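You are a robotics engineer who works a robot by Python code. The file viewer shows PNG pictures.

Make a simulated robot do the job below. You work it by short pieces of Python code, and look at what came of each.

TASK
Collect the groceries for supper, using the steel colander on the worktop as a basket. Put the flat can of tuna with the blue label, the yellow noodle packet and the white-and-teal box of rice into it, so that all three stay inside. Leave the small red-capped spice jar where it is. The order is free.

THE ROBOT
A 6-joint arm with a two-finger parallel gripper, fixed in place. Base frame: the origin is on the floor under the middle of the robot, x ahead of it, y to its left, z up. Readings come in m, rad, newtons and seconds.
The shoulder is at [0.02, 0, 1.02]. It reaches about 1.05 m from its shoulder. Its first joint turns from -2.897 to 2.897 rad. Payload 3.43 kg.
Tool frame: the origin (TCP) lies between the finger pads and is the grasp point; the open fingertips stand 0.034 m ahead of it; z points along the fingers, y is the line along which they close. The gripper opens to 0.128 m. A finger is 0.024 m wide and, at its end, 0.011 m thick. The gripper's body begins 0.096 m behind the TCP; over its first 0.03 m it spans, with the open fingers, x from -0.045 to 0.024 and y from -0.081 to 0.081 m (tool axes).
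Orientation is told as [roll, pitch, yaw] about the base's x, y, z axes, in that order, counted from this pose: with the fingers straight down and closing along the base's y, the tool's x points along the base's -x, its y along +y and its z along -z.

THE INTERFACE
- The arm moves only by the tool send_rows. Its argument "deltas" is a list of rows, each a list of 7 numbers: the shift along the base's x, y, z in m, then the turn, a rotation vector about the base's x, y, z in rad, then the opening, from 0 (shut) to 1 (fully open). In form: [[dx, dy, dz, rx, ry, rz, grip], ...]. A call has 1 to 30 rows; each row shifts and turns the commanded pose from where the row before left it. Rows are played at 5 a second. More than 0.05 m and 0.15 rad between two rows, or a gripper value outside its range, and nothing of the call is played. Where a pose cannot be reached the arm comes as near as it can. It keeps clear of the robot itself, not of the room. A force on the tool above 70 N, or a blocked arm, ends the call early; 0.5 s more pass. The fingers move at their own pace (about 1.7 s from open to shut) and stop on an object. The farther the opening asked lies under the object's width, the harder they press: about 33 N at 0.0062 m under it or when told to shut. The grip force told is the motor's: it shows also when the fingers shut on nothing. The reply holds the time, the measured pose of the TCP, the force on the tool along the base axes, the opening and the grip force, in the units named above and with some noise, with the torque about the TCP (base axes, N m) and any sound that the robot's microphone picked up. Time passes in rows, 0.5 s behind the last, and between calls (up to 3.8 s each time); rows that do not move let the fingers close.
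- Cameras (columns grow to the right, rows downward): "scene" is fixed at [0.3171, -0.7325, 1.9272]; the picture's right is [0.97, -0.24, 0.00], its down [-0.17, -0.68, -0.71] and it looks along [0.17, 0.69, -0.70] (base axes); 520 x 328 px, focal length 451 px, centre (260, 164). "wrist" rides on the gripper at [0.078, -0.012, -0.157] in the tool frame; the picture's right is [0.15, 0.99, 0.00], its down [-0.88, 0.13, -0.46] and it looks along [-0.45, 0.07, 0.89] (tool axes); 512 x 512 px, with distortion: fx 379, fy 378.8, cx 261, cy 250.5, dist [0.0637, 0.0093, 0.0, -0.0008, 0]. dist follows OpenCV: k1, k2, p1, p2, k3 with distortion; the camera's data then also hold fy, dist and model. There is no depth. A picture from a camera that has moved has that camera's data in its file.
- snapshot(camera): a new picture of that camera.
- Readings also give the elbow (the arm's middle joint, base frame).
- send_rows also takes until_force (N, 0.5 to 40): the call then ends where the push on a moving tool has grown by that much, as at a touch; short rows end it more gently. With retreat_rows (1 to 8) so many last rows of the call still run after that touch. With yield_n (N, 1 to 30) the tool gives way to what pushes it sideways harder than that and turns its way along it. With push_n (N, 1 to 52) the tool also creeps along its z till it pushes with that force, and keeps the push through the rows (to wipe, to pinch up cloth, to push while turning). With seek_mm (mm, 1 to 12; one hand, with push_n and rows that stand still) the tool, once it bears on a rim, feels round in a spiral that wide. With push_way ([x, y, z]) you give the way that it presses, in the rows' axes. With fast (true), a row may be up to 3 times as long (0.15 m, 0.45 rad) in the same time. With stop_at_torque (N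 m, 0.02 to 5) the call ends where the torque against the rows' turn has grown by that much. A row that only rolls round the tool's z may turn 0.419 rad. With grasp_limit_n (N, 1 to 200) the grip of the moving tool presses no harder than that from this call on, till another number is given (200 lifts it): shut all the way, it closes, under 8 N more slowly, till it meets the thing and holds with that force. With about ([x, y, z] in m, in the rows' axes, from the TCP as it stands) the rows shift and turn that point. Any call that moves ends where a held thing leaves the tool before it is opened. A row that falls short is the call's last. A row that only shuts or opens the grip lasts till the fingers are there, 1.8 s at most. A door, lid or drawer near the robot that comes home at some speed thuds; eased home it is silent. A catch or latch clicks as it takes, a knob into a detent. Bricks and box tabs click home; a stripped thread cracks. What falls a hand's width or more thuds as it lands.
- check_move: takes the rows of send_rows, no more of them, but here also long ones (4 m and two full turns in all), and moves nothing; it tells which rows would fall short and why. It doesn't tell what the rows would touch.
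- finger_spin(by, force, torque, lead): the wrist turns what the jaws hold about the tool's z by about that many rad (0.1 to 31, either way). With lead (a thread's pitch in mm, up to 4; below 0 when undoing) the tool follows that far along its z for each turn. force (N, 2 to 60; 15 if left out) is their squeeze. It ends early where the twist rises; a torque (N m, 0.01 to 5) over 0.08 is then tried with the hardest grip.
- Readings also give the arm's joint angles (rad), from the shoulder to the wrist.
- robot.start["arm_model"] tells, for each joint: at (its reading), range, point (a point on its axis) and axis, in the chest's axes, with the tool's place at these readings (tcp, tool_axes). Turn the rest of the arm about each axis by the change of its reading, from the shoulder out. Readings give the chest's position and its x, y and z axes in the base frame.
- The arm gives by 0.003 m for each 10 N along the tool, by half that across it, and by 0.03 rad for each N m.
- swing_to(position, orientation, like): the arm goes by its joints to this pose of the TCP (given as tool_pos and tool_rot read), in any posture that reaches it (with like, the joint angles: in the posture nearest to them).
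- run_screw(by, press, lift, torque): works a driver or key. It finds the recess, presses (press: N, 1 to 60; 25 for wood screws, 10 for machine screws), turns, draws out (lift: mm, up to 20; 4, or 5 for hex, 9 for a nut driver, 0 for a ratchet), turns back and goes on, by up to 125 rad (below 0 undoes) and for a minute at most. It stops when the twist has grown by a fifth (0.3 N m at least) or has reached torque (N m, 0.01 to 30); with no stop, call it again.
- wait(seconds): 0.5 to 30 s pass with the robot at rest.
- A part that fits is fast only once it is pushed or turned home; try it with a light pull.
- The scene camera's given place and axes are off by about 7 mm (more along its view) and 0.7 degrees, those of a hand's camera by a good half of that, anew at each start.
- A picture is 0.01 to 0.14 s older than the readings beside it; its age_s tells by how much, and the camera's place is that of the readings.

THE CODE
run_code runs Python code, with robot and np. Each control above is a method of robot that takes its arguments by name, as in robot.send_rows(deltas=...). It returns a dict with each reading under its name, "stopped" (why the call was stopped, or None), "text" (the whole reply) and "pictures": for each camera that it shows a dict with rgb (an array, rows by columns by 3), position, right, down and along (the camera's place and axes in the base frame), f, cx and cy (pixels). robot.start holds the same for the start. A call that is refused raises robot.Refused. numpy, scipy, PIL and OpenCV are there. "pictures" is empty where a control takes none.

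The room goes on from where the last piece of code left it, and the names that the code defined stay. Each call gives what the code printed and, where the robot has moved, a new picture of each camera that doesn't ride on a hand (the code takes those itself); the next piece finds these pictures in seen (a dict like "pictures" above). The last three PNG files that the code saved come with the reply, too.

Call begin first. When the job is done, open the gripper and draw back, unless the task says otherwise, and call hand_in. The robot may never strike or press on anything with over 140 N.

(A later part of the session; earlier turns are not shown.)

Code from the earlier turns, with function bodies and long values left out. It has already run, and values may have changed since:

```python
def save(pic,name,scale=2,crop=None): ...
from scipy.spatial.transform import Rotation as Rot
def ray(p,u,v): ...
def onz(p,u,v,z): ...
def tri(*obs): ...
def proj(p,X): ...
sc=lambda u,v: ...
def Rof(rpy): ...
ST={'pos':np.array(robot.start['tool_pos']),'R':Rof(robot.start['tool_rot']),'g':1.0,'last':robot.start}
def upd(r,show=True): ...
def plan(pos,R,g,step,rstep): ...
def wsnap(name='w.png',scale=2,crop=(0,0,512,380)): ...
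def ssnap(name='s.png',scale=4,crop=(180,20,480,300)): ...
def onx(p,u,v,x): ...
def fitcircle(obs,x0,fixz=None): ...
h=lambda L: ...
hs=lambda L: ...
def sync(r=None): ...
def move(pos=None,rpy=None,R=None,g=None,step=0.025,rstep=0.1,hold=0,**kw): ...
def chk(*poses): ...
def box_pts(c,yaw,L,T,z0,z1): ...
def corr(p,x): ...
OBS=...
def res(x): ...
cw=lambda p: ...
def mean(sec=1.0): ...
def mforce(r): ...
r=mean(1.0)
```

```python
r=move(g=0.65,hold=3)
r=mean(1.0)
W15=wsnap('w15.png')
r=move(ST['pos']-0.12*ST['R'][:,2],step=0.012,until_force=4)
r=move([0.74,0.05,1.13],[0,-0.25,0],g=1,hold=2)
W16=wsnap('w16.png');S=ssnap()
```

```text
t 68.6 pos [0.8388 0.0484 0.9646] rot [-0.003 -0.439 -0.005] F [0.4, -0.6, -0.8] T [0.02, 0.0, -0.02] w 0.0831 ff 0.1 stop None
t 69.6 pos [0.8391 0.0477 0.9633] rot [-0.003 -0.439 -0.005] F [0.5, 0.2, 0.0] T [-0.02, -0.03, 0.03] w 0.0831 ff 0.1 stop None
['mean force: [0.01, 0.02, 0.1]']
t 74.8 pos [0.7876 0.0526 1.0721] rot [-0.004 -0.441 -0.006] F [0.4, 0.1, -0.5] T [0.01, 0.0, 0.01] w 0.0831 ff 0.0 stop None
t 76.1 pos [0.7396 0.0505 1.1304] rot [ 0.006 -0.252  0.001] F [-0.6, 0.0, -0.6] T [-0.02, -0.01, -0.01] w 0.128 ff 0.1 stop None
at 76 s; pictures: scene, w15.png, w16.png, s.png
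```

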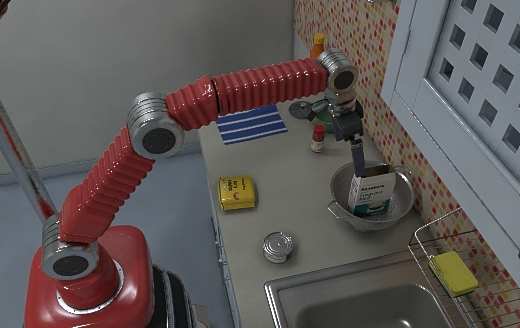

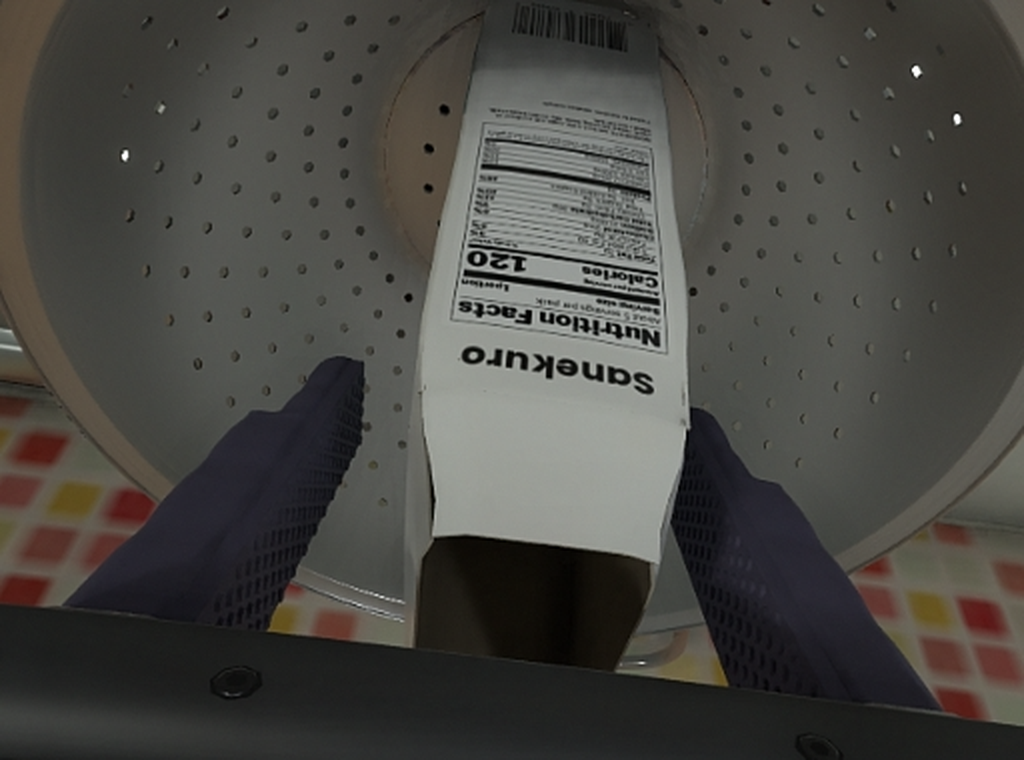

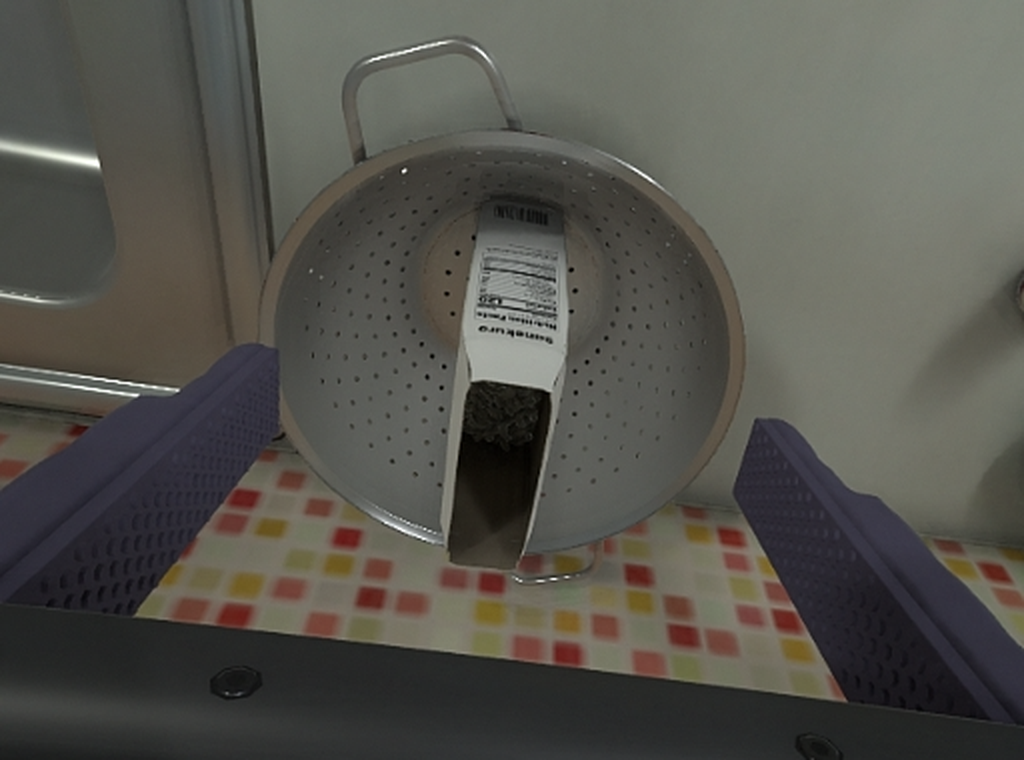

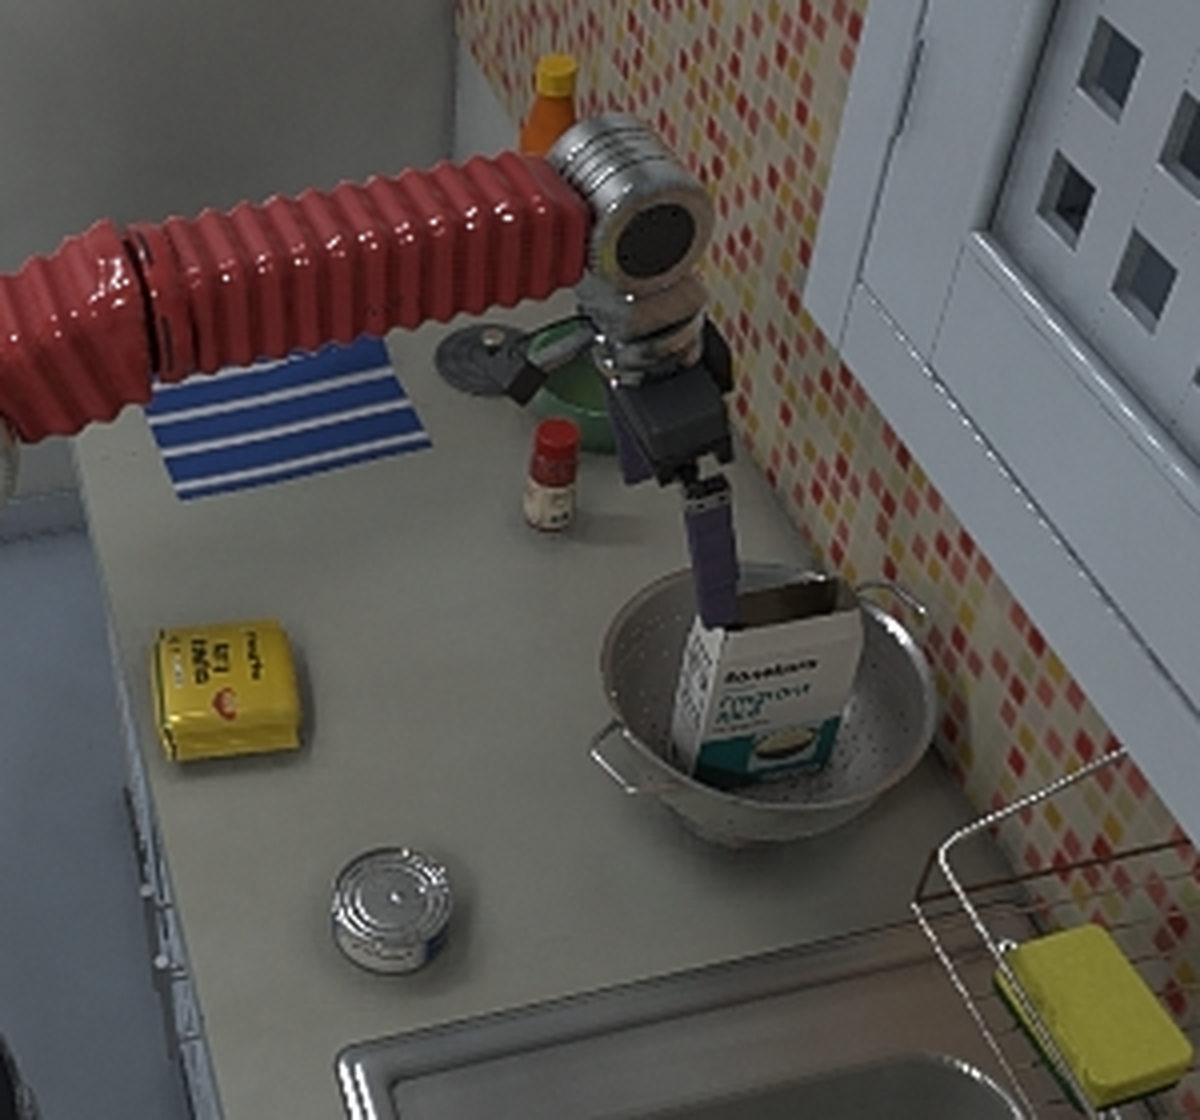

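```python
print('rim',fitcircle([(cw(W16),h([(259,320),(285,232),(365,160),(480,128),(600,147),(700,228),(745,350),(720,455),(640,522),(380,524),(310,470)]))],[.83,.05,.95,.11],fixz=.945)[0])
for u,v in [(470,380),(553,390),(449,560),(520,570)]: print('boxtop',onz(cw(W16),u/2,v/2,1.017))
CC=np.array([0.8355,0.049])
pz=np.array([.837,.8385,.843,.853,.863,.873,.883,.893,.903,.913,.923,.933,.945]);pr=np.array([0,.052,.057,.067,.076,.084,.090,.096,.100,.104,.107,.110,.112])
prof=np.stack([np.interp(np.linspace(0,12,200),np.arange(13),a) for a in (pr,pz)],1)
def d_col(X):
    r=np.linalg.norm(X[:,:2]-CC,axis=1);z=X[:,2]
    d=np.min(np.hypot(r[:,None]-prof[:,0],z[:,None]-prof[:,1]),1)
    out=(z<.945)&((r>np.interp(z,pz,pr))|(z<.837))
    return np.where(out,-d,d)
def d_box(X):
    q=np.abs(X-[0.839,0.050,0.932])-[0.060,0.0245,0.085]
    return np.linalg.norm(np.maximum(q,0),axis=1)+np.minimum(q.max(1),0)
def grid(xs,ys,zs): return np.array(np.meshgrid(xs,ys,zs)).reshape(3,-1).T
def hand(wd):
    F=[grid([-.012,.012],[s*wd/2,s*(wd/2+t)],zs) for s in(1,-1) for t,zs in((.011,[.034,.02,.01]),(.018,[.008,0,-.01,-.02]),(.022,[-.03,-.05,-.07,-.09]))]
    F+= [grid([-.045,.024],np.linspace(-.081,.081,9),[-.096,-.11,-.126]),grid([.05,.075,.1],[-.035,.01],[-.13,-.18])]
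    return np.vstack(F)
# packet frame: a along the length, b across, c up
PK=np.vstack([grid(np.linspace(-.043,.043,7),[-.05,0,.05],[-.016,.016]),grid(np.linspace(-.043,.043,7),[-.057,.057],[-.008,.008]),grid([-.055,.055,-.07,.07],[-.052,0,.052],[0])])
th=np.linspace(0,2*np.pi,24,endpoint=False)
CN=np.array([[.0428*np.cos(t),.0428*np.sin(t),z] for t in th for z in(-.018,.018)])
from scipy.optimize import minimize
def solve(pts,side,alpha,lean,pitch,tipa,tipc,wd):
    # item frame: +a is toward the hand (upper end); tip centre at (tipa,0,tipc)
    Rt=Rof([0,alpha,0]);tcp=np.array([tipa,0,tipc])-0.034*Rt[:,2]
    loc=(pts-tcp)@Rt;cen=(-tcp)@Rt
    Rp=Rot.from_rotvec([0,pitch,0]).as_matrix()@Rof([0,lean,side*np.pi/2])
    H=hand(wd)@Rp.T;I=loc@Rp.T
    cons=[{'type':'ineq','fun':lambda p:np.r_[d_col(I+p)-.001,d_box(I+p)-.003,d_col(H+p)-.003,d_box(H+p)-.004]}]
    s=minimize(lambda p:p[2],[.825,CC[1]+side*.065,.96],constraints=cons,method='SLSQP')
    p=s.x;return s.success,p,p+Rp@cen,[round(float(f(A+p).min()),4) for A in(I,H) for f in(d_col,d_box)]
for al in (60,65):
  for lean in (-10,0,10):
    for tipa in (0.0,0.015):
        print('pk',al,lean,tipa,*solve(PK,1,np.radians(al),np.radians(lean),-.2,tipa,-.001,.123))
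for al in (60,65):
  for lean in (-10,-5,0,5):
        print('can',al,lean,*solve(CN,-1,np.radians(al),np.radians(lean),-.2,-.012,-.001,.097))
```

```text
rim [0.8368 0.0491 2.2172 0.1203]
boxtop [0.7875 0.0345 1.017 ]
boxtop [0.7865 0.0671 1.017 ]
boxtop [0.8895 0.0348 1.017 ]
boxtop [0.8902 0.0692 1.017 ]
pk 60 -10 0.0 True [0.8377 0.1125 0.9639] [0.8443 0.1175 0.9314] [0.001, 0.0133, 0.003, 0.0183]
pk 60 -10 0.015 True [0.8307 0.1074 0.9658] [0.8401 0.1072 0.9195] [0.001, 0.003, 0.003, 0.0144]
pk 60 0 0.0 True [0.8353 0.1137 0.9649] [0.842  0.1129 0.9321] [0.006, 0.003, 0.003, 0.0272]
pk 60 0 0.015 False [0.8312 0.1165 0.9598] [0.8404 0.1081 0.9142] [0.003, -0.0017, -0.0027, 0.03]
pk 60 10 0.0 False [0.8344 0.1276 0.9788] [0.8409 0.121  0.9466] [0.0032, 0.0015, 0.0014, 0.0354]
pk 60 10 0.015 False [0.825 0.114 0.96 ] [0.8338 0.0977 0.9166] [0.0042, -0.017, -0.0052, 0.0218]
pk 65 -10 0.0 True [0.8295 0.0991 0.9515] [0.8361 0.1041 0.919 ] [0.001, 0.003, 0.003, 0.0041]
pk 65 -10 0.015 True [0.8267 0.103  0.9658] [0.8361 0.1041 0.919 ] [0.001, 0.003, 0.003, 0.0108]
pk 65 0 0.0 True [0.8355 0.1111 0.9549] [0.8422 0.1102 0.922 ] [0.0037, 0.003, 0.003, 0.0246]
pk 65 0 0.015 True [0.8379 0.1174 0.9698] [0.8473 0.1102 0.9235] [0.001, 0.003, 0.003, 0.0309]
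pk 65 10 0.0 True [0.8443 0.1244 0.9706] [0.8508 0.1177 0.9383] [0.0058, 0.003, 0.003, 0.0322]
pk 65 10 0.015 False [0.825 0.114 0.96 ] [0.834  0.0987 0.9157] [0.0056, -0.0136, -0.0052, 0.0218]
can 60 -10 True [ 0.8297 -0.0061  0.9365] [ 0.8341 -0.0152  0.915 ] [0.007, 0.0091, 0.003, 0.004]
can 60 -5 True [ 0.8462 -0.0048  0.9374] [ 0.8507 -0.0119  0.9152] [0.0071, 0.003, 0.003, 0.004]
can 60 0 True [ 0.8382 -0.0094  0.9267] [ 0.8428 -0.0145  0.9041] [0.0057, 0.003, 0.003, 0.0109]
can 60 5 True [ 0.8378 -0.0137  0.9297] [ 0.8424 -0.0168  0.9067] [0.0032, 0.003, 0.003, 0.0237]
can 65 -10 True [ 0.8397 -0.0045  0.9405] [ 0.844  -0.0126  0.9193] [0.0097, 0.0096, 0.0072, 0.004]
can 65 -5 True [ 0.8478 -0.0029  0.9374] [ 0.8523 -0.0091  0.9156] [0.0078, 0.003, 0.003, 0.004]
can 65 0 True [ 0.8384 -0.0077  0.9243] [ 0.8429 -0.0119  0.902 ] [0.0051, 0.003, 0.003, 0.0092]
can 65 5 True [ 0.838  -0.0123  0.9275] [ 0.8426 -0.0145  0.905 ] [0.0061, 0.003, 0.003, 0.0223]
at 76 s; pictures: none, as the robot has not moved
```

```python
al=np.radians(62);yn=np.radians(83.9)
Rn=Rof([0,al,yn]);an=np.array([np.cos(yn),np.sin(yn),0])
Cn=np.array([0.4677,0.233,0.835])
Pn=Cn+0.010*an-0.034*Rn[:,2]+[0,0,-0.0005]
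print(Pn)
def Rput(side,lean,pitch): return Rot.from_rotvec([0,pitch,0]).as_matrix()@Rof([0,lean,side*np.pi/2])
for pitch in(-.22,-.26,-.3):
  for lean in (-8,-5,-2):
    print(pitch,lean,*solve(PK,1,al,np.radians(lean),pitch,.01,-.001,.122))
Rnp=Rput(1,np.radians(-5),-.26)
chk(([0.55,0.28,1.12],Rof([0,0,yn])),(Pn+[0,0,.12]+0.04*an,Rn),(Pn,Rn),(Pn+[0,0,.2],Rn),([0.6,0.2,1.1],Rput(1,0,-.2)),([0.76,0.12,1.11],Rput(1,np.radians(-5),-.3)),([0.80,0.11,1.06],Rnp),([0.833,0.108,0.96],Rnp))
```

```text
[0.472  0.2728 0.8505]
-0.22 -8 False [0.8581 0.0977 0.9095] [0.8674 0.0981 0.8679] [-0.0504, 0.0001, -0.0213, -0.0139]
-0.22 -5 True [0.8333 0.1109 0.9616] [0.8426 0.109  0.9199] [0.001, 0.003, 0.003, 0.0208]
-0.22 -2 False [0.8327 0.1145 0.9589] [0.842  0.1104 0.9174] [0.0017, 0.0027, -0.0002, 0.0265]
-0.26 -8 True [0.8297 0.1069 0.9611] [0.8407 0.1072 0.9199] [0.001, 0.003, 0.003, 0.0148]
-0.26 -5 True [0.8329 0.1109 0.9622] [0.8438 0.109  0.9209] [0.001, 0.003, 0.003, 0.0216]
-0.26 -2 True [0.8361 0.1148 0.9634] [0.8471 0.1107 0.9223] [0.001, 0.003, 0.003, 0.0273]
-0.3 -8 True [0.8294 0.1069 0.9616] [0.842  0.1072 0.9208] [0.001, 0.003, 0.003, 0.0159]
-0.3 -5 True [0.8323 0.1109 0.9631] [0.8449 0.109  0.9223] [0.001, 0.003, 0.003, 0.0218]
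-0.3 -2 True [0.8356 0.1148 0.9647] [0.8482 0.1107 0.9241] [0.001, 0.003, 0.003, 0.0273]
would fall short: row 4 (row 4: joint 5 at its end (1 is at the shoulder); short by 0.028 m and 0.0 rad; another posture of the arm reaches the last pose)
at 76 s; pictures: scene
```

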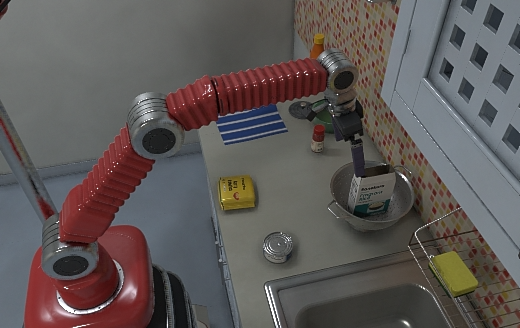

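```python
chk(([0.55,0.28,1.12],Rof([0,0,yn])),([0.48,0.30,1.0],Rof([0,.6,yn])),(Pn-0.07*Rn[:,2]+[0,0,.02],Rn),(Pn,Rn),(Pn+[0,0,.08],Rn),([0.50,0.25,1.02],Rof([0,.4,yn])),([0.6,0.2,1.1],Rput(1,0,-.2)),([0.76,0.12,1.11],Rput(1,np.radians(-5),-.3)),([0.80,0.11,1.06],Rnp),([0.833,0.108,0.96],Rnp))
r=move([0.55,0.25,1.12],[0,0,yn])
r=move([0.48,0.30,1.0],[0,.6,yn])
r=move(Pn-0.07*Rn[:,2]+[0,0,.02],R=Rn,step=0.015,rstep=0.06,hold=2)
print(r['joint angles'],r['elbow'])
W17=wsnap('w17.png');S=ssnap(crop=(130,60,400,300))
```

```text
every row is in reach
t 79.5 pos [0.5505 0.2491 1.1179] rot [0.007 0.006 1.462] F [0.3, 0.5, 0.6] T [0.01, -0.02, 0.03] w 0.128 ff 0.1 stop None
t 81.7 pos [0.4809 0.2971 0.997 ] rot [0.002 0.604 1.459] F [0.4, -0.1, -0.1] T [-0.03, 0.01, 0.01] w 0.128 ff 0.1 stop None
t 84.1 pos [0.4769 0.3337 0.9014] rot [0.002 1.081 1.46 ] F [0.3, 0.2, -0.2] T [-0.02, -0.03, 0.01] w 0.128 ff 0.0 stop None
[-0.855, 1.049, 0.0, 1.037, -0.579, 1.984, -0.571] [0.2613, 0.2764, 1.1845]
at 84 s; pictures: scene, w17.png, s.png
```

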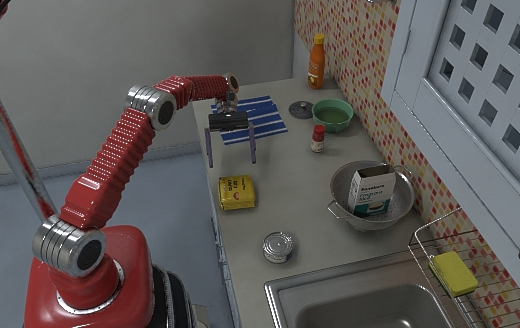

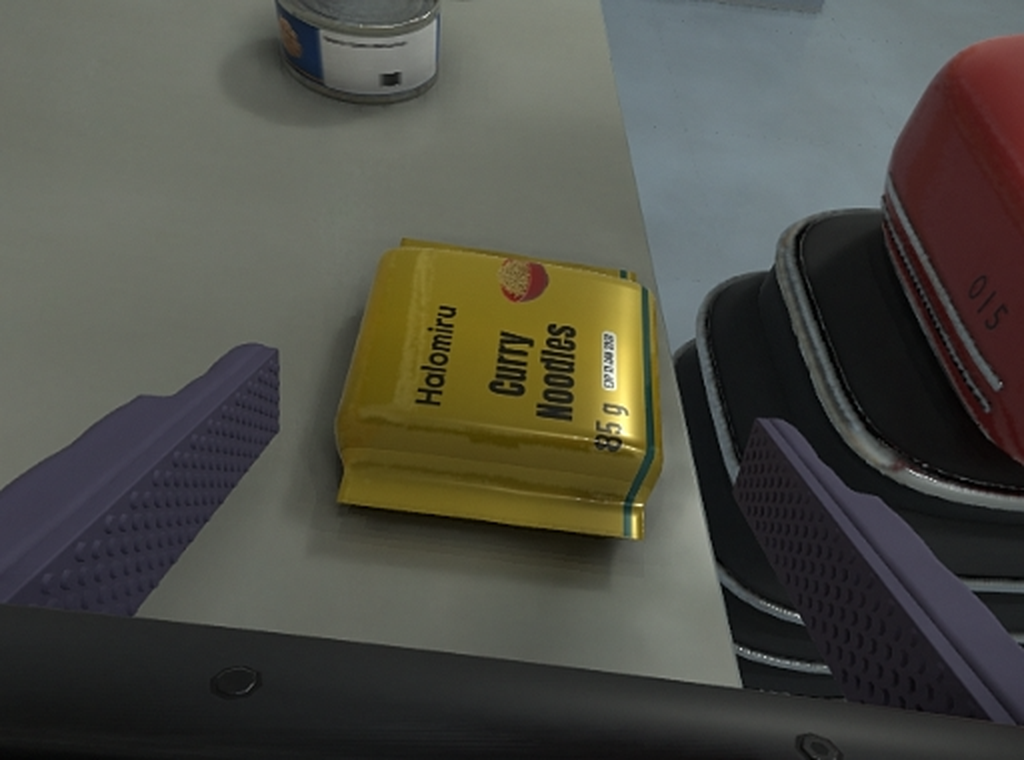

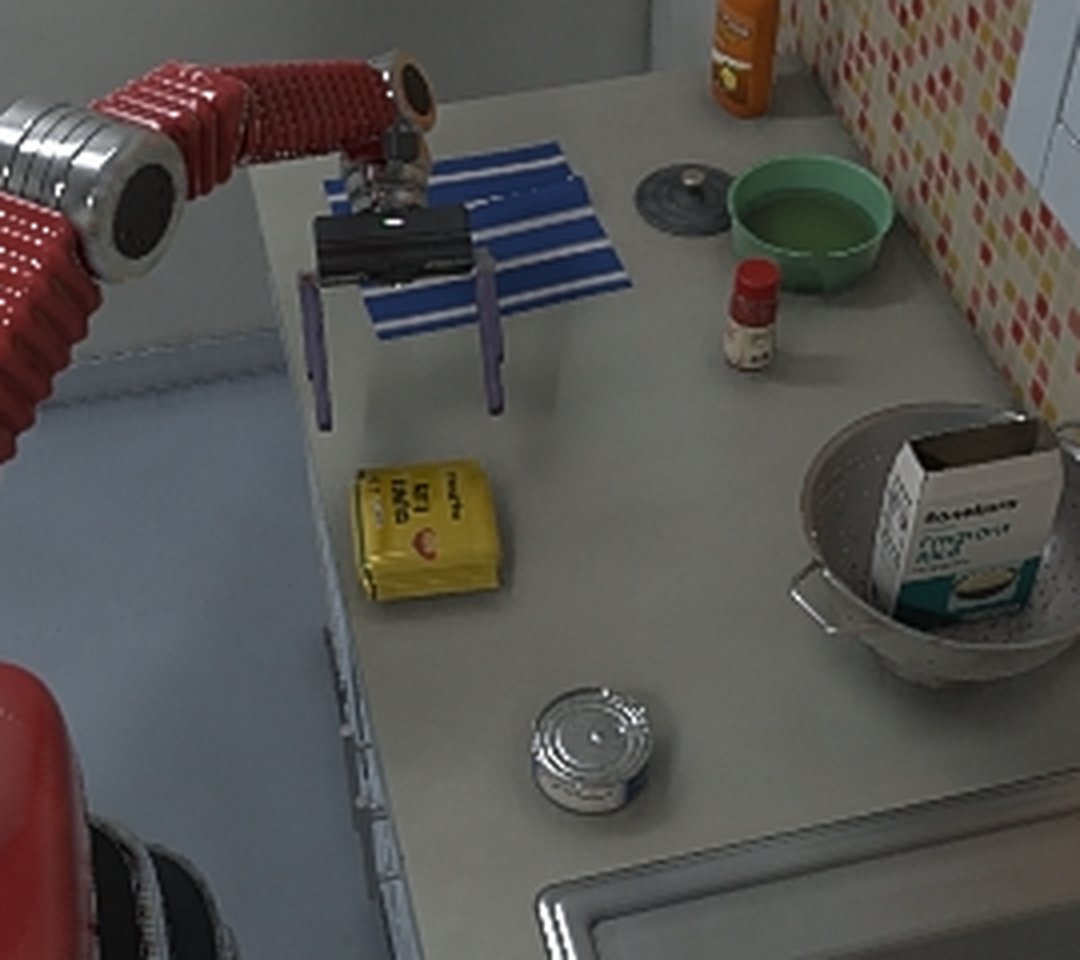

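```python
new={'nfl':(338,503),'nnl':(642,539),'nfr':(403,239),'nnr':(636,272),'nlogo':(524,281)}
P=np.array(r['tool_pos']);R=Rof(r['tool_rot'])
NC={}
for k,(u,v) in new.items():
    X,e=tri(*[(cw(p),a/2-.25,b/2-.25) for p,a,b in OBS[k]+[(W17,u,v)]]);NC[k]=X
    print(k,X,e,'single',onz(cw(W17),u/2-.25,v/2-.25,X[2]),'tool y',(R.T@(X-P))[1])
for u,v in [(335,425),(383,255),(662,460),(655,295)]:
    X=onz(cw(W17),u/2,v/2,.84);print(X,(R.T@(X-P))[1])
canb=h([(281,55),(300,84),(340,100),(380,103),(420,94),(437,75)])
print('can base',fitcircle([(cw(W17),canb)],[.54,0,.82,.04],fixz=.82)[0])
for u,v in [(290,12),(330,28),(380,33),(420,27)]:
    o,d=ray(cw(W17),u/2,v/2)
    ts=np.linspace(.2,.6,4001);Q=o+ts[:,None]*d;i=np.argmax(np.hypot(Q[:,0]-.5417,Q[:,1]+.0095)<.0426);print('can top',Q[i])
```

```text
nfl [0.5261 0.2969 0.8338] [0.0004, 0.0009, 0.0009, 0.0007, 0.0004, 0.0009] single [0.5259 0.2959 0.8338] tool y -0.053122804215590215
nnl [0.4238 0.3069 0.8331] [0.0008, 0.0014, 0.0011, 0.0019] single [0.4241 0.3048 0.8331] tool y 0.04968754700004732
nfr [0.5116 0.1581 0.8343] [0.0007, 0.0009, 0.001, 0.0008, 0.0001] single [0.5115 0.1582 0.8343] tool y -0.054247843172961455
nnr [0.4096 0.1683 0.8357] [0.0008, 0.0014, 0.0005, 0.0005] single [0.41   0.1682 0.8357] tool y 0.04827023216241805
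nlogo [0.4634 0.1986 0.8509] [0.0004, 0.0014, 0.0019, 0.001, 0.0005] single [0.4629 0.1989 0.8509] tool y -0.0017850887400021821
[0.529  0.2683 0.84  ] -0.059138960663795925
[0.5185 0.1774 0.84  ] -0.05893388706630058
[0.4147 0.2758 0.84  ] 0.05527225082324797
[0.4051 0.1879 0.84  ] 0.0548806531904903
can base [ 0.5418 -0.0096  0.8048  0.0422]
can top [0.5715 0.0209 0.853 ]
can top [0.5516 0.0319 0.8537]
can top [0.5279 0.0308 0.8542]
can top [0.5089 0.0177 0.8533]
at 84 s; pictures: none, as the robot has not moved
```

```python
r=move(Pn+[0.0005,0,0.025],step=0.008,until_force=3)
if not r['stopped']:
    r=move(Pn+[0.0005,0,0],step=0.003,until_force=2.5)
r=mean(0.8)
W18=wsnap('w18.png');S=ssnap(crop=(190,100,300,230),scale=8)
P=np.array(r['tool_pos']);R=Rof(r['tool_rot'])
print([round((R.T@(X-P))[1],4) for X in NC.values()])
```

```text
t 87.3 pos [0.4708 0.2716 0.8741] rot [0.002 1.081 1.46 ] F [-0.5, 0.2, -0.1] T [0.01, -0.01, -0.04] w 0.128 ff 0.1 stop None
t 89.5 pos [0.4714 0.2712 0.848 ] rot [0.002 1.081 1.46 ] F [0.1, -0.3, 0.1] T [-0.02, 0.01, 0.0] w 0.128 ff 0.0 stop None
t 90.3 pos [0.4714 0.2712 0.8483] rot [0.002 1.081 1.46 ] F [0.4, -1.1, -0.2] T [0.01, 0.02, 0.01] w 0.128 ff 0.0 stop None
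['mean force: [-0.17, 0.09, 0.16]']
[np.float64(-0.0515), np.float64(0.0513), np.float64(-0.0526), np.float64(0.0499), np.float64(-0.0002)]
at 90 s; pictures: scene, w18.png, s.png
```

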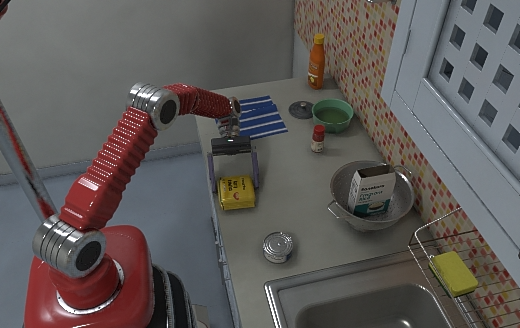

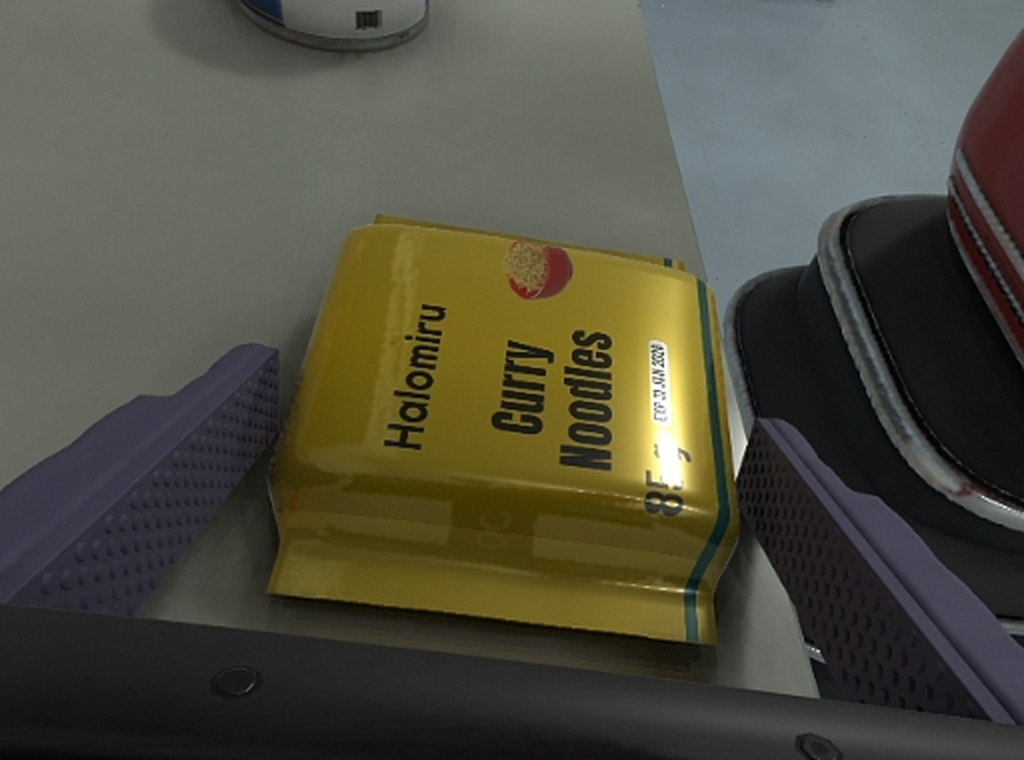

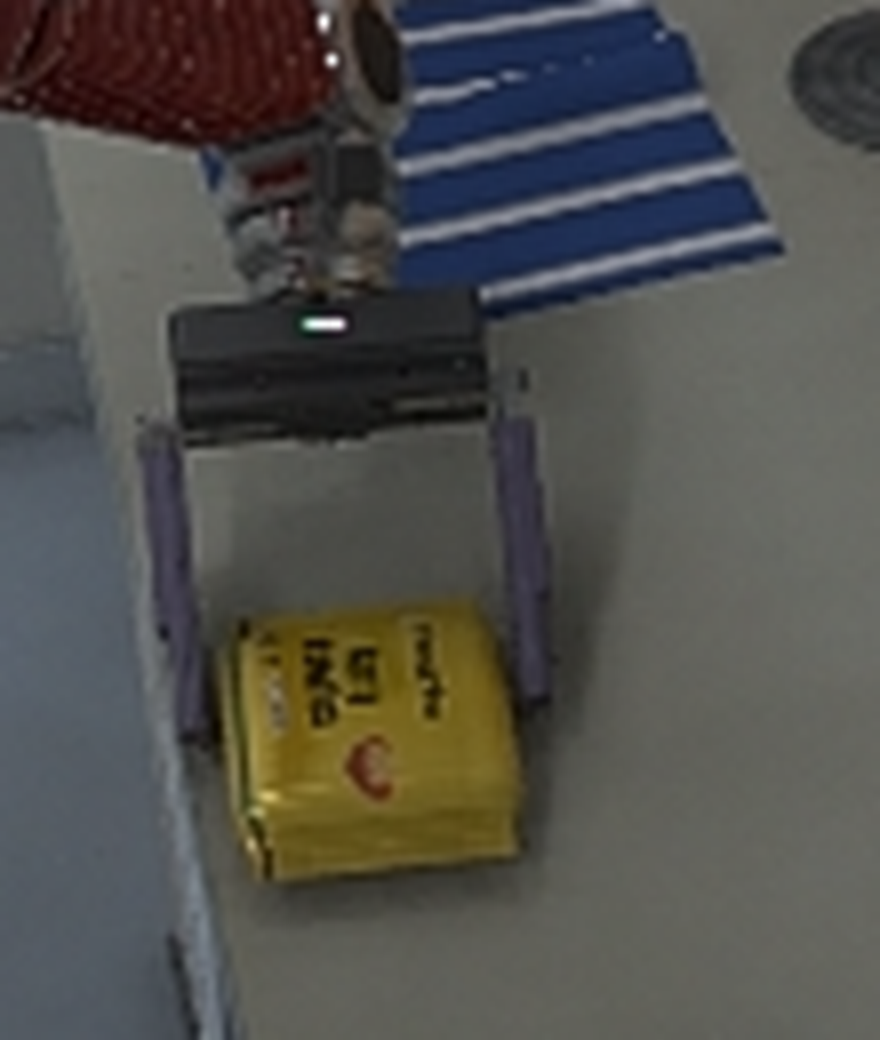

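```python
r=move(g=0.0,hold=4,grasp_limit_n=10)
PgN=np.array(r['tool_pos']);RgN=Rof(r['tool_rot'])
W19=wsnap('w19.png')
r=move(ST['pos']+[0,0,0.025],step=0.004)
r=mean(1.5)
W20=wsnap('w20.png')
```

```text
t 93.0 pos [0.4717 0.2715 0.849 ] rot [0.004 1.085 1.462] F [-0.1, -1.5, 3.4] T [0.0, 0.0, 0.01] w 0.1111 ff 8.2 stop None
t 94.7 pos [0.4711 0.2729 0.874 ] rot [0.005 1.083 1.465] F [-0.8, -0.7, -0.6] T [0.0, -0.01, 0.0] w 0.1111 ff 8.5 stop None
t 96.2 pos [0.471  0.2728 0.8736] rot [0.005 1.083 1.465] F [-0.7, -0.2, -0.1] T [0.03, -0.01, 0.03] w 0.1111 ff 8.6 stop None
['mean force: [0.06, 0.2, -1.11]']
at 96 s; pictures: scene, w19.png, w20.png
```

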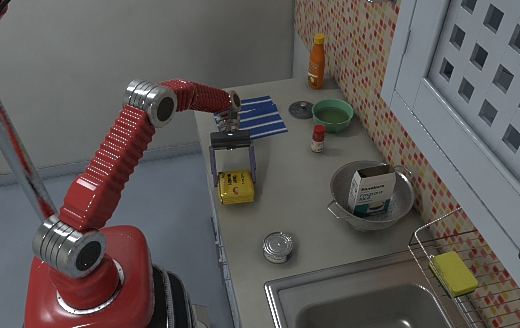

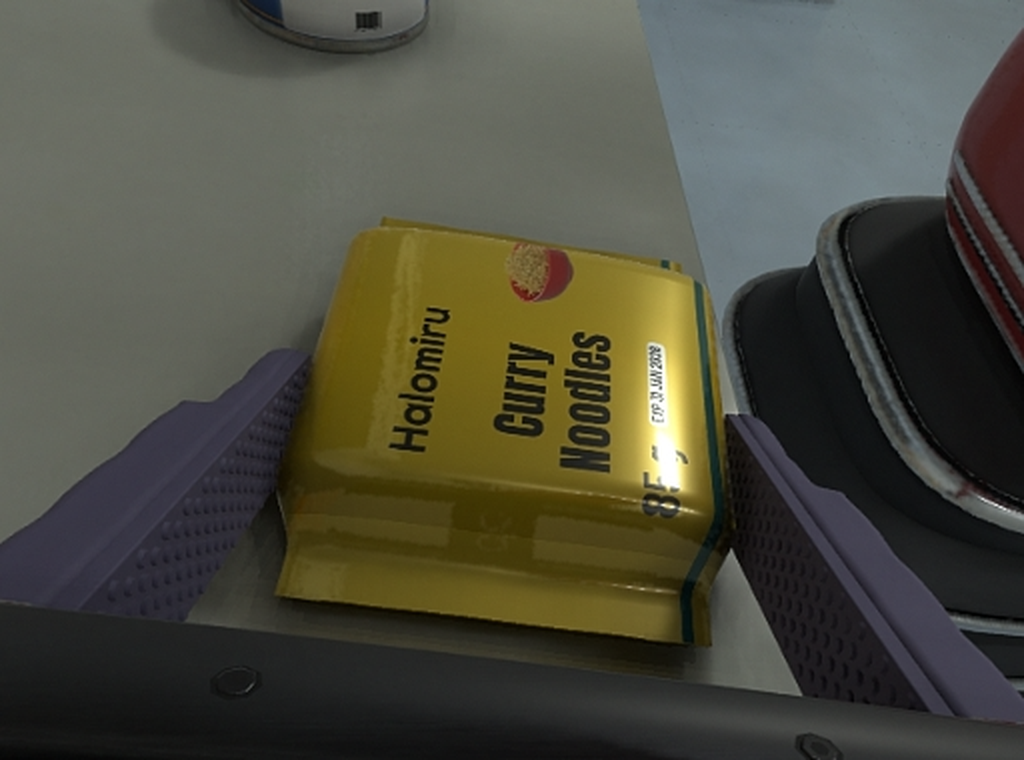

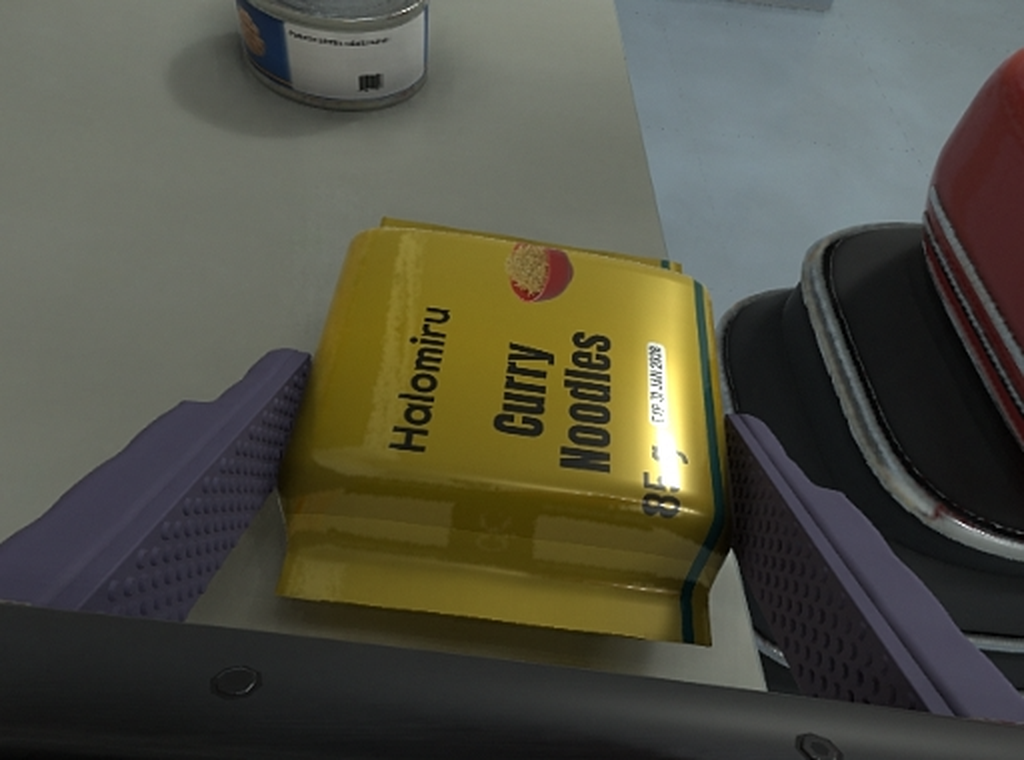

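```python
Cn2=np.mean([NC[k] for k in('nfl','nnl','nfr','nnr')],0);Cn2[2]=.835
Mn=np.stack([an,np.cross([0,0,1],an),[0,0,1]],1)
PKt=((Cn2+PK@Mn.T)-PgN)@RgN; cenN=(Cn2-PgN)@RgN
def clear(p,R,loc,wd):
    I=loc@R.T+p;H=hand(wd)@R.T+p
    return [round(float(f(A).min()),4) for A in(I,H) for f in(d_col,d_box)]
def solve2(loc,R,wd,p0):
    H=hand(wd)@R.T;I=loc@R.T
    cons=[{'type':'ineq','fun':lambda p:np.r_[d_col(I+p)-.001,d_box(I+p)-.003,d_col(H+p)-.003,d_box(H+p)-.004]}]
    s=minimize(lambda p:p[2],p0,constraints=cons,method='SLSQP');return s.success,s.x
ok,PpN=solve2(PKt,Rnp,.121,[.83,.11,.97]);print(ok,PpN,PpN+Rnp@cenN)
upN=np.array([-0.03,0.022,0.11])
for f in (1,.75,.5,.25,.1,0): print(f,clear(PpN+f*upN,Rnp,PKt,.112))
chk((Pn+[0,0,.08],Rn),([0.52,0.25,1.04],Rof([0,.4,yn])),([0.66,0.18,1.1],Rnp),(PpN+upN+[-.04,.01,.015],Rnp),(PpN+upN,Rnp),(PpN,Rnp))
r=move(Pn+[0,0,.08],step=0.012)
r=move([0.52,0.25,1.04],[0,.4,yn],step=0.015,rstep=.06)
r=move([0.66,0.18,1.1],R=Rnp,step=0.015,rstep=.06)
r=move(PpN+upN+[-.04,.01,.015],step=0.015,hold=2)
W21=wsnap('w21.png');S=ssnap(crop=(280,60,440,250),scale=6)
```

```text
False [0.8333 0.1112 0.96  ] [0.8444 0.109  0.92  ]
1 [0.0308, 0.025, 0.0741, 0.0542]
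0.75 [0.0204, 0.0195, 0.0468, 0.0447]
0.5 [0.0158, 0.014, 0.0212, 0.0367]
0.25 [0.0112, 0.0085, 0.0051, 0.0287]
0.1 [0.0074, 0.0052, 0.0045, 0.0244]
0 [-0.0003, 0.003, 0.0059, 0.0209]
every row is in reach
t 98.3 pos [0.47   0.2713 0.9291] rot [0.005 1.082 1.463] F [0.2, 0.4, -0.8] T [0.08, 0.01, 0.0] w 0.1111 ff 8.5 stop None
t 101.8 pos [0.5211 0.2486 1.037 ] rot [0.001 0.406 1.461] F [0.0, 0.8, -1.6] T [0.0, -0.04, 0.03] w 0.1111 ff 8.9 stop None
t 104.7 pos [0.6604 0.1788 1.0971] rot [-0.259 -0.083  1.595] F [-0.5, 0.1, -1.3] T [-0.03, 0.01, 0.01] w 0.1111 ff 8.7 stop None
t 107.4 pos [0.7628 0.1438 1.084 ] rot [-0.261 -0.08   1.595] F [-0.7, -0.7, -1.0] T [0.02, -0.01, 0.03] w 0.1111 ff 7.9 stop None
at 107 s; pictures: scene, w21.png, s.png
```

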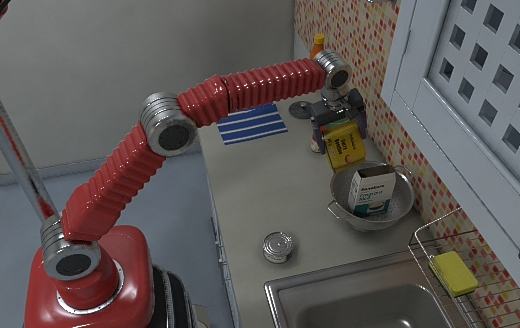

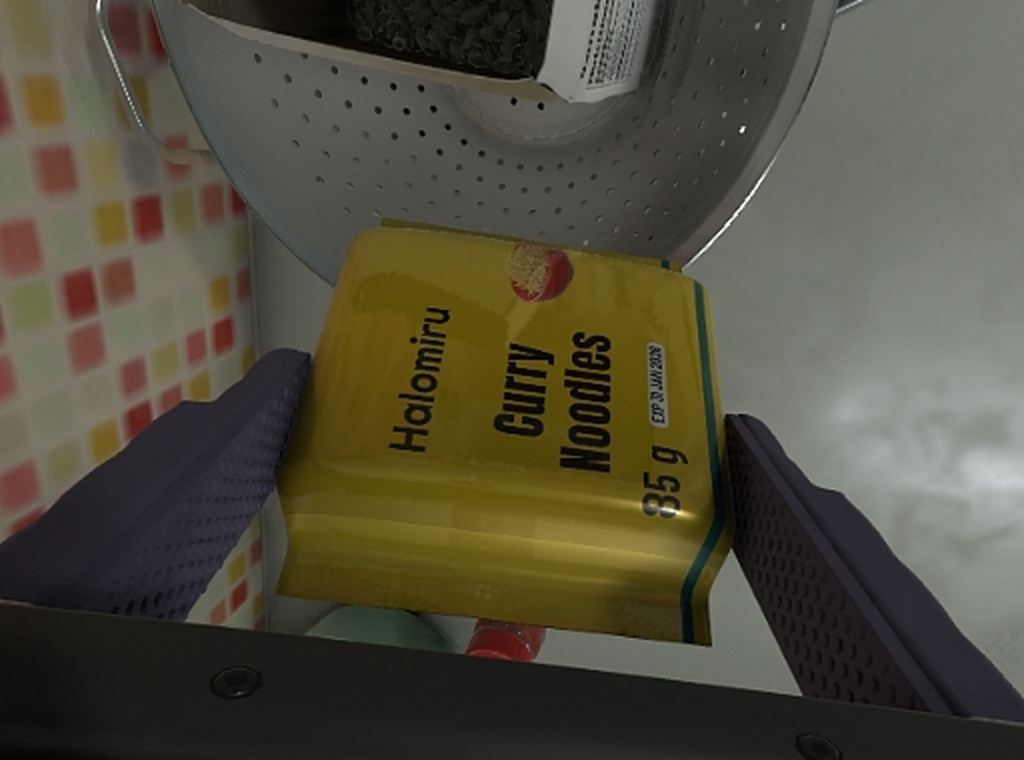

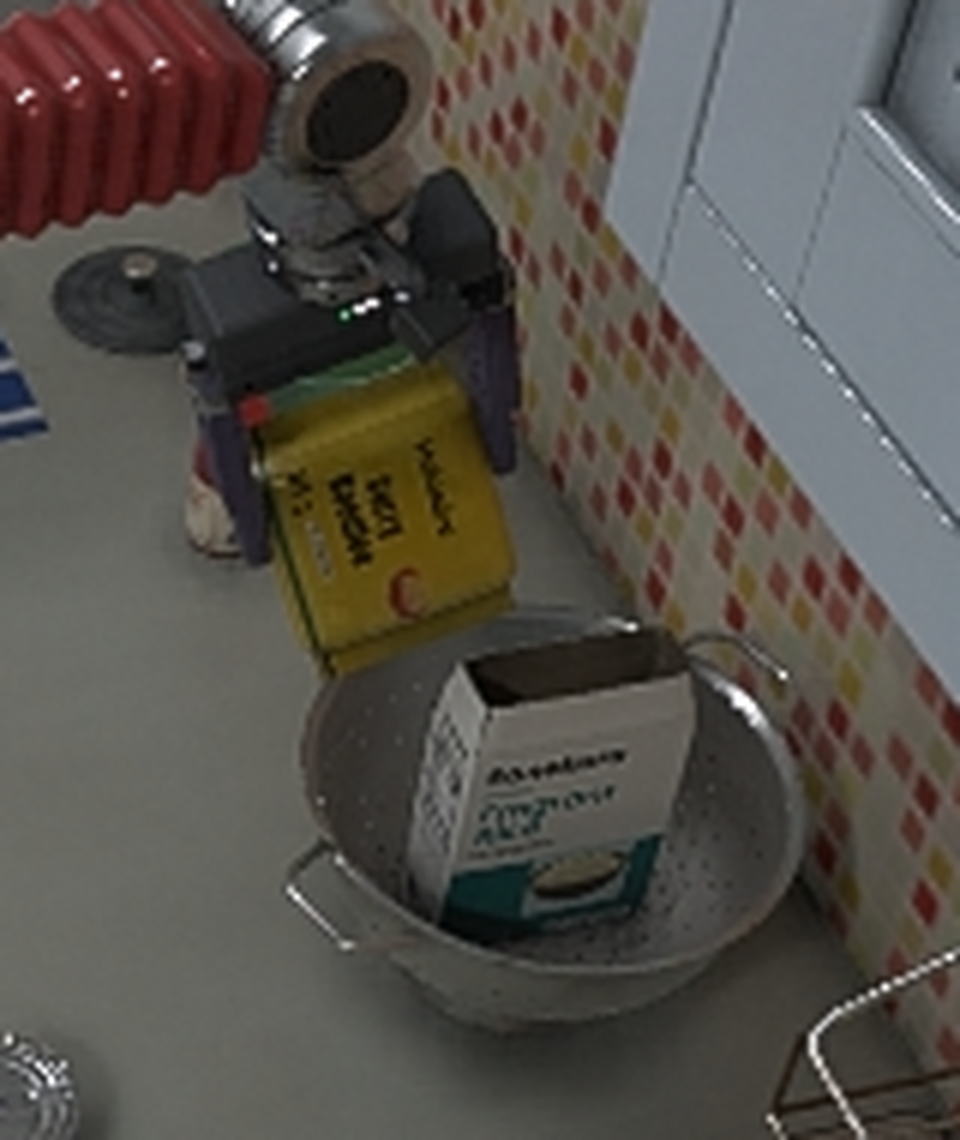

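```python
via=PpN+[-0.004,0.004,0.04]
print(clear(via,Rnp,PKt,.112))
r=move(PpN+upN,step=0.012)
r=move(via,step=0.005,until_force=2.5)
W22=wsnap('w22.png')
if not r['stopped']:
    r=move(PpN+[0.001,0,-0.003],step=0.002,until_force=1.5)
r=mean(1.0)
W23=wsnap('w23.png');S=ssnap(crop=(280,60,440,250),scale=6)
```

```text
[0.0179, 0.007, 0.0113, 0.0284]
t 108.7 pos [0.8024 0.1307 1.0689] rot [-0.261 -0.082  1.594] F [0.2, -0.4, -1.0] T [-0.01, 0.02, 0.01] w 0.1111 ff 8.7 stop None
t 112.2 pos [0.8285 0.1145 0.9966] rot [-0.261 -0.082  1.594] F [-0.3, 0.7, -1.2] T [0.02, -0.01, 0.03] w 0.1111 ff 8.5 stop None
t 117.2 pos [0.8321 0.1126 0.957 ] rot [-0.26  -0.079  1.596] F [-0.9, 1.0, 0.2] T [0.0, 0.07, -0.02] w 0.1111 ff 8.9 stop stopped in row 22: the force on the tool changed by as much as was asked; the commanded pose now lies on the row's line, as far along as the tool got
NOT AT AIM
t 118.2 pos [0.8322 0.1125 0.9571] rot [-0.259 -0.08   1.594] F [0.3, 0.2, -0.4] T [-0.01, 0.1, -0.01] w 0.1111 ff 8.2 stop None
['mean force: [-0.37, 0.12, -0.26]']
at 118 s; pictures: scene, w22.png, w23.png, s.png
```

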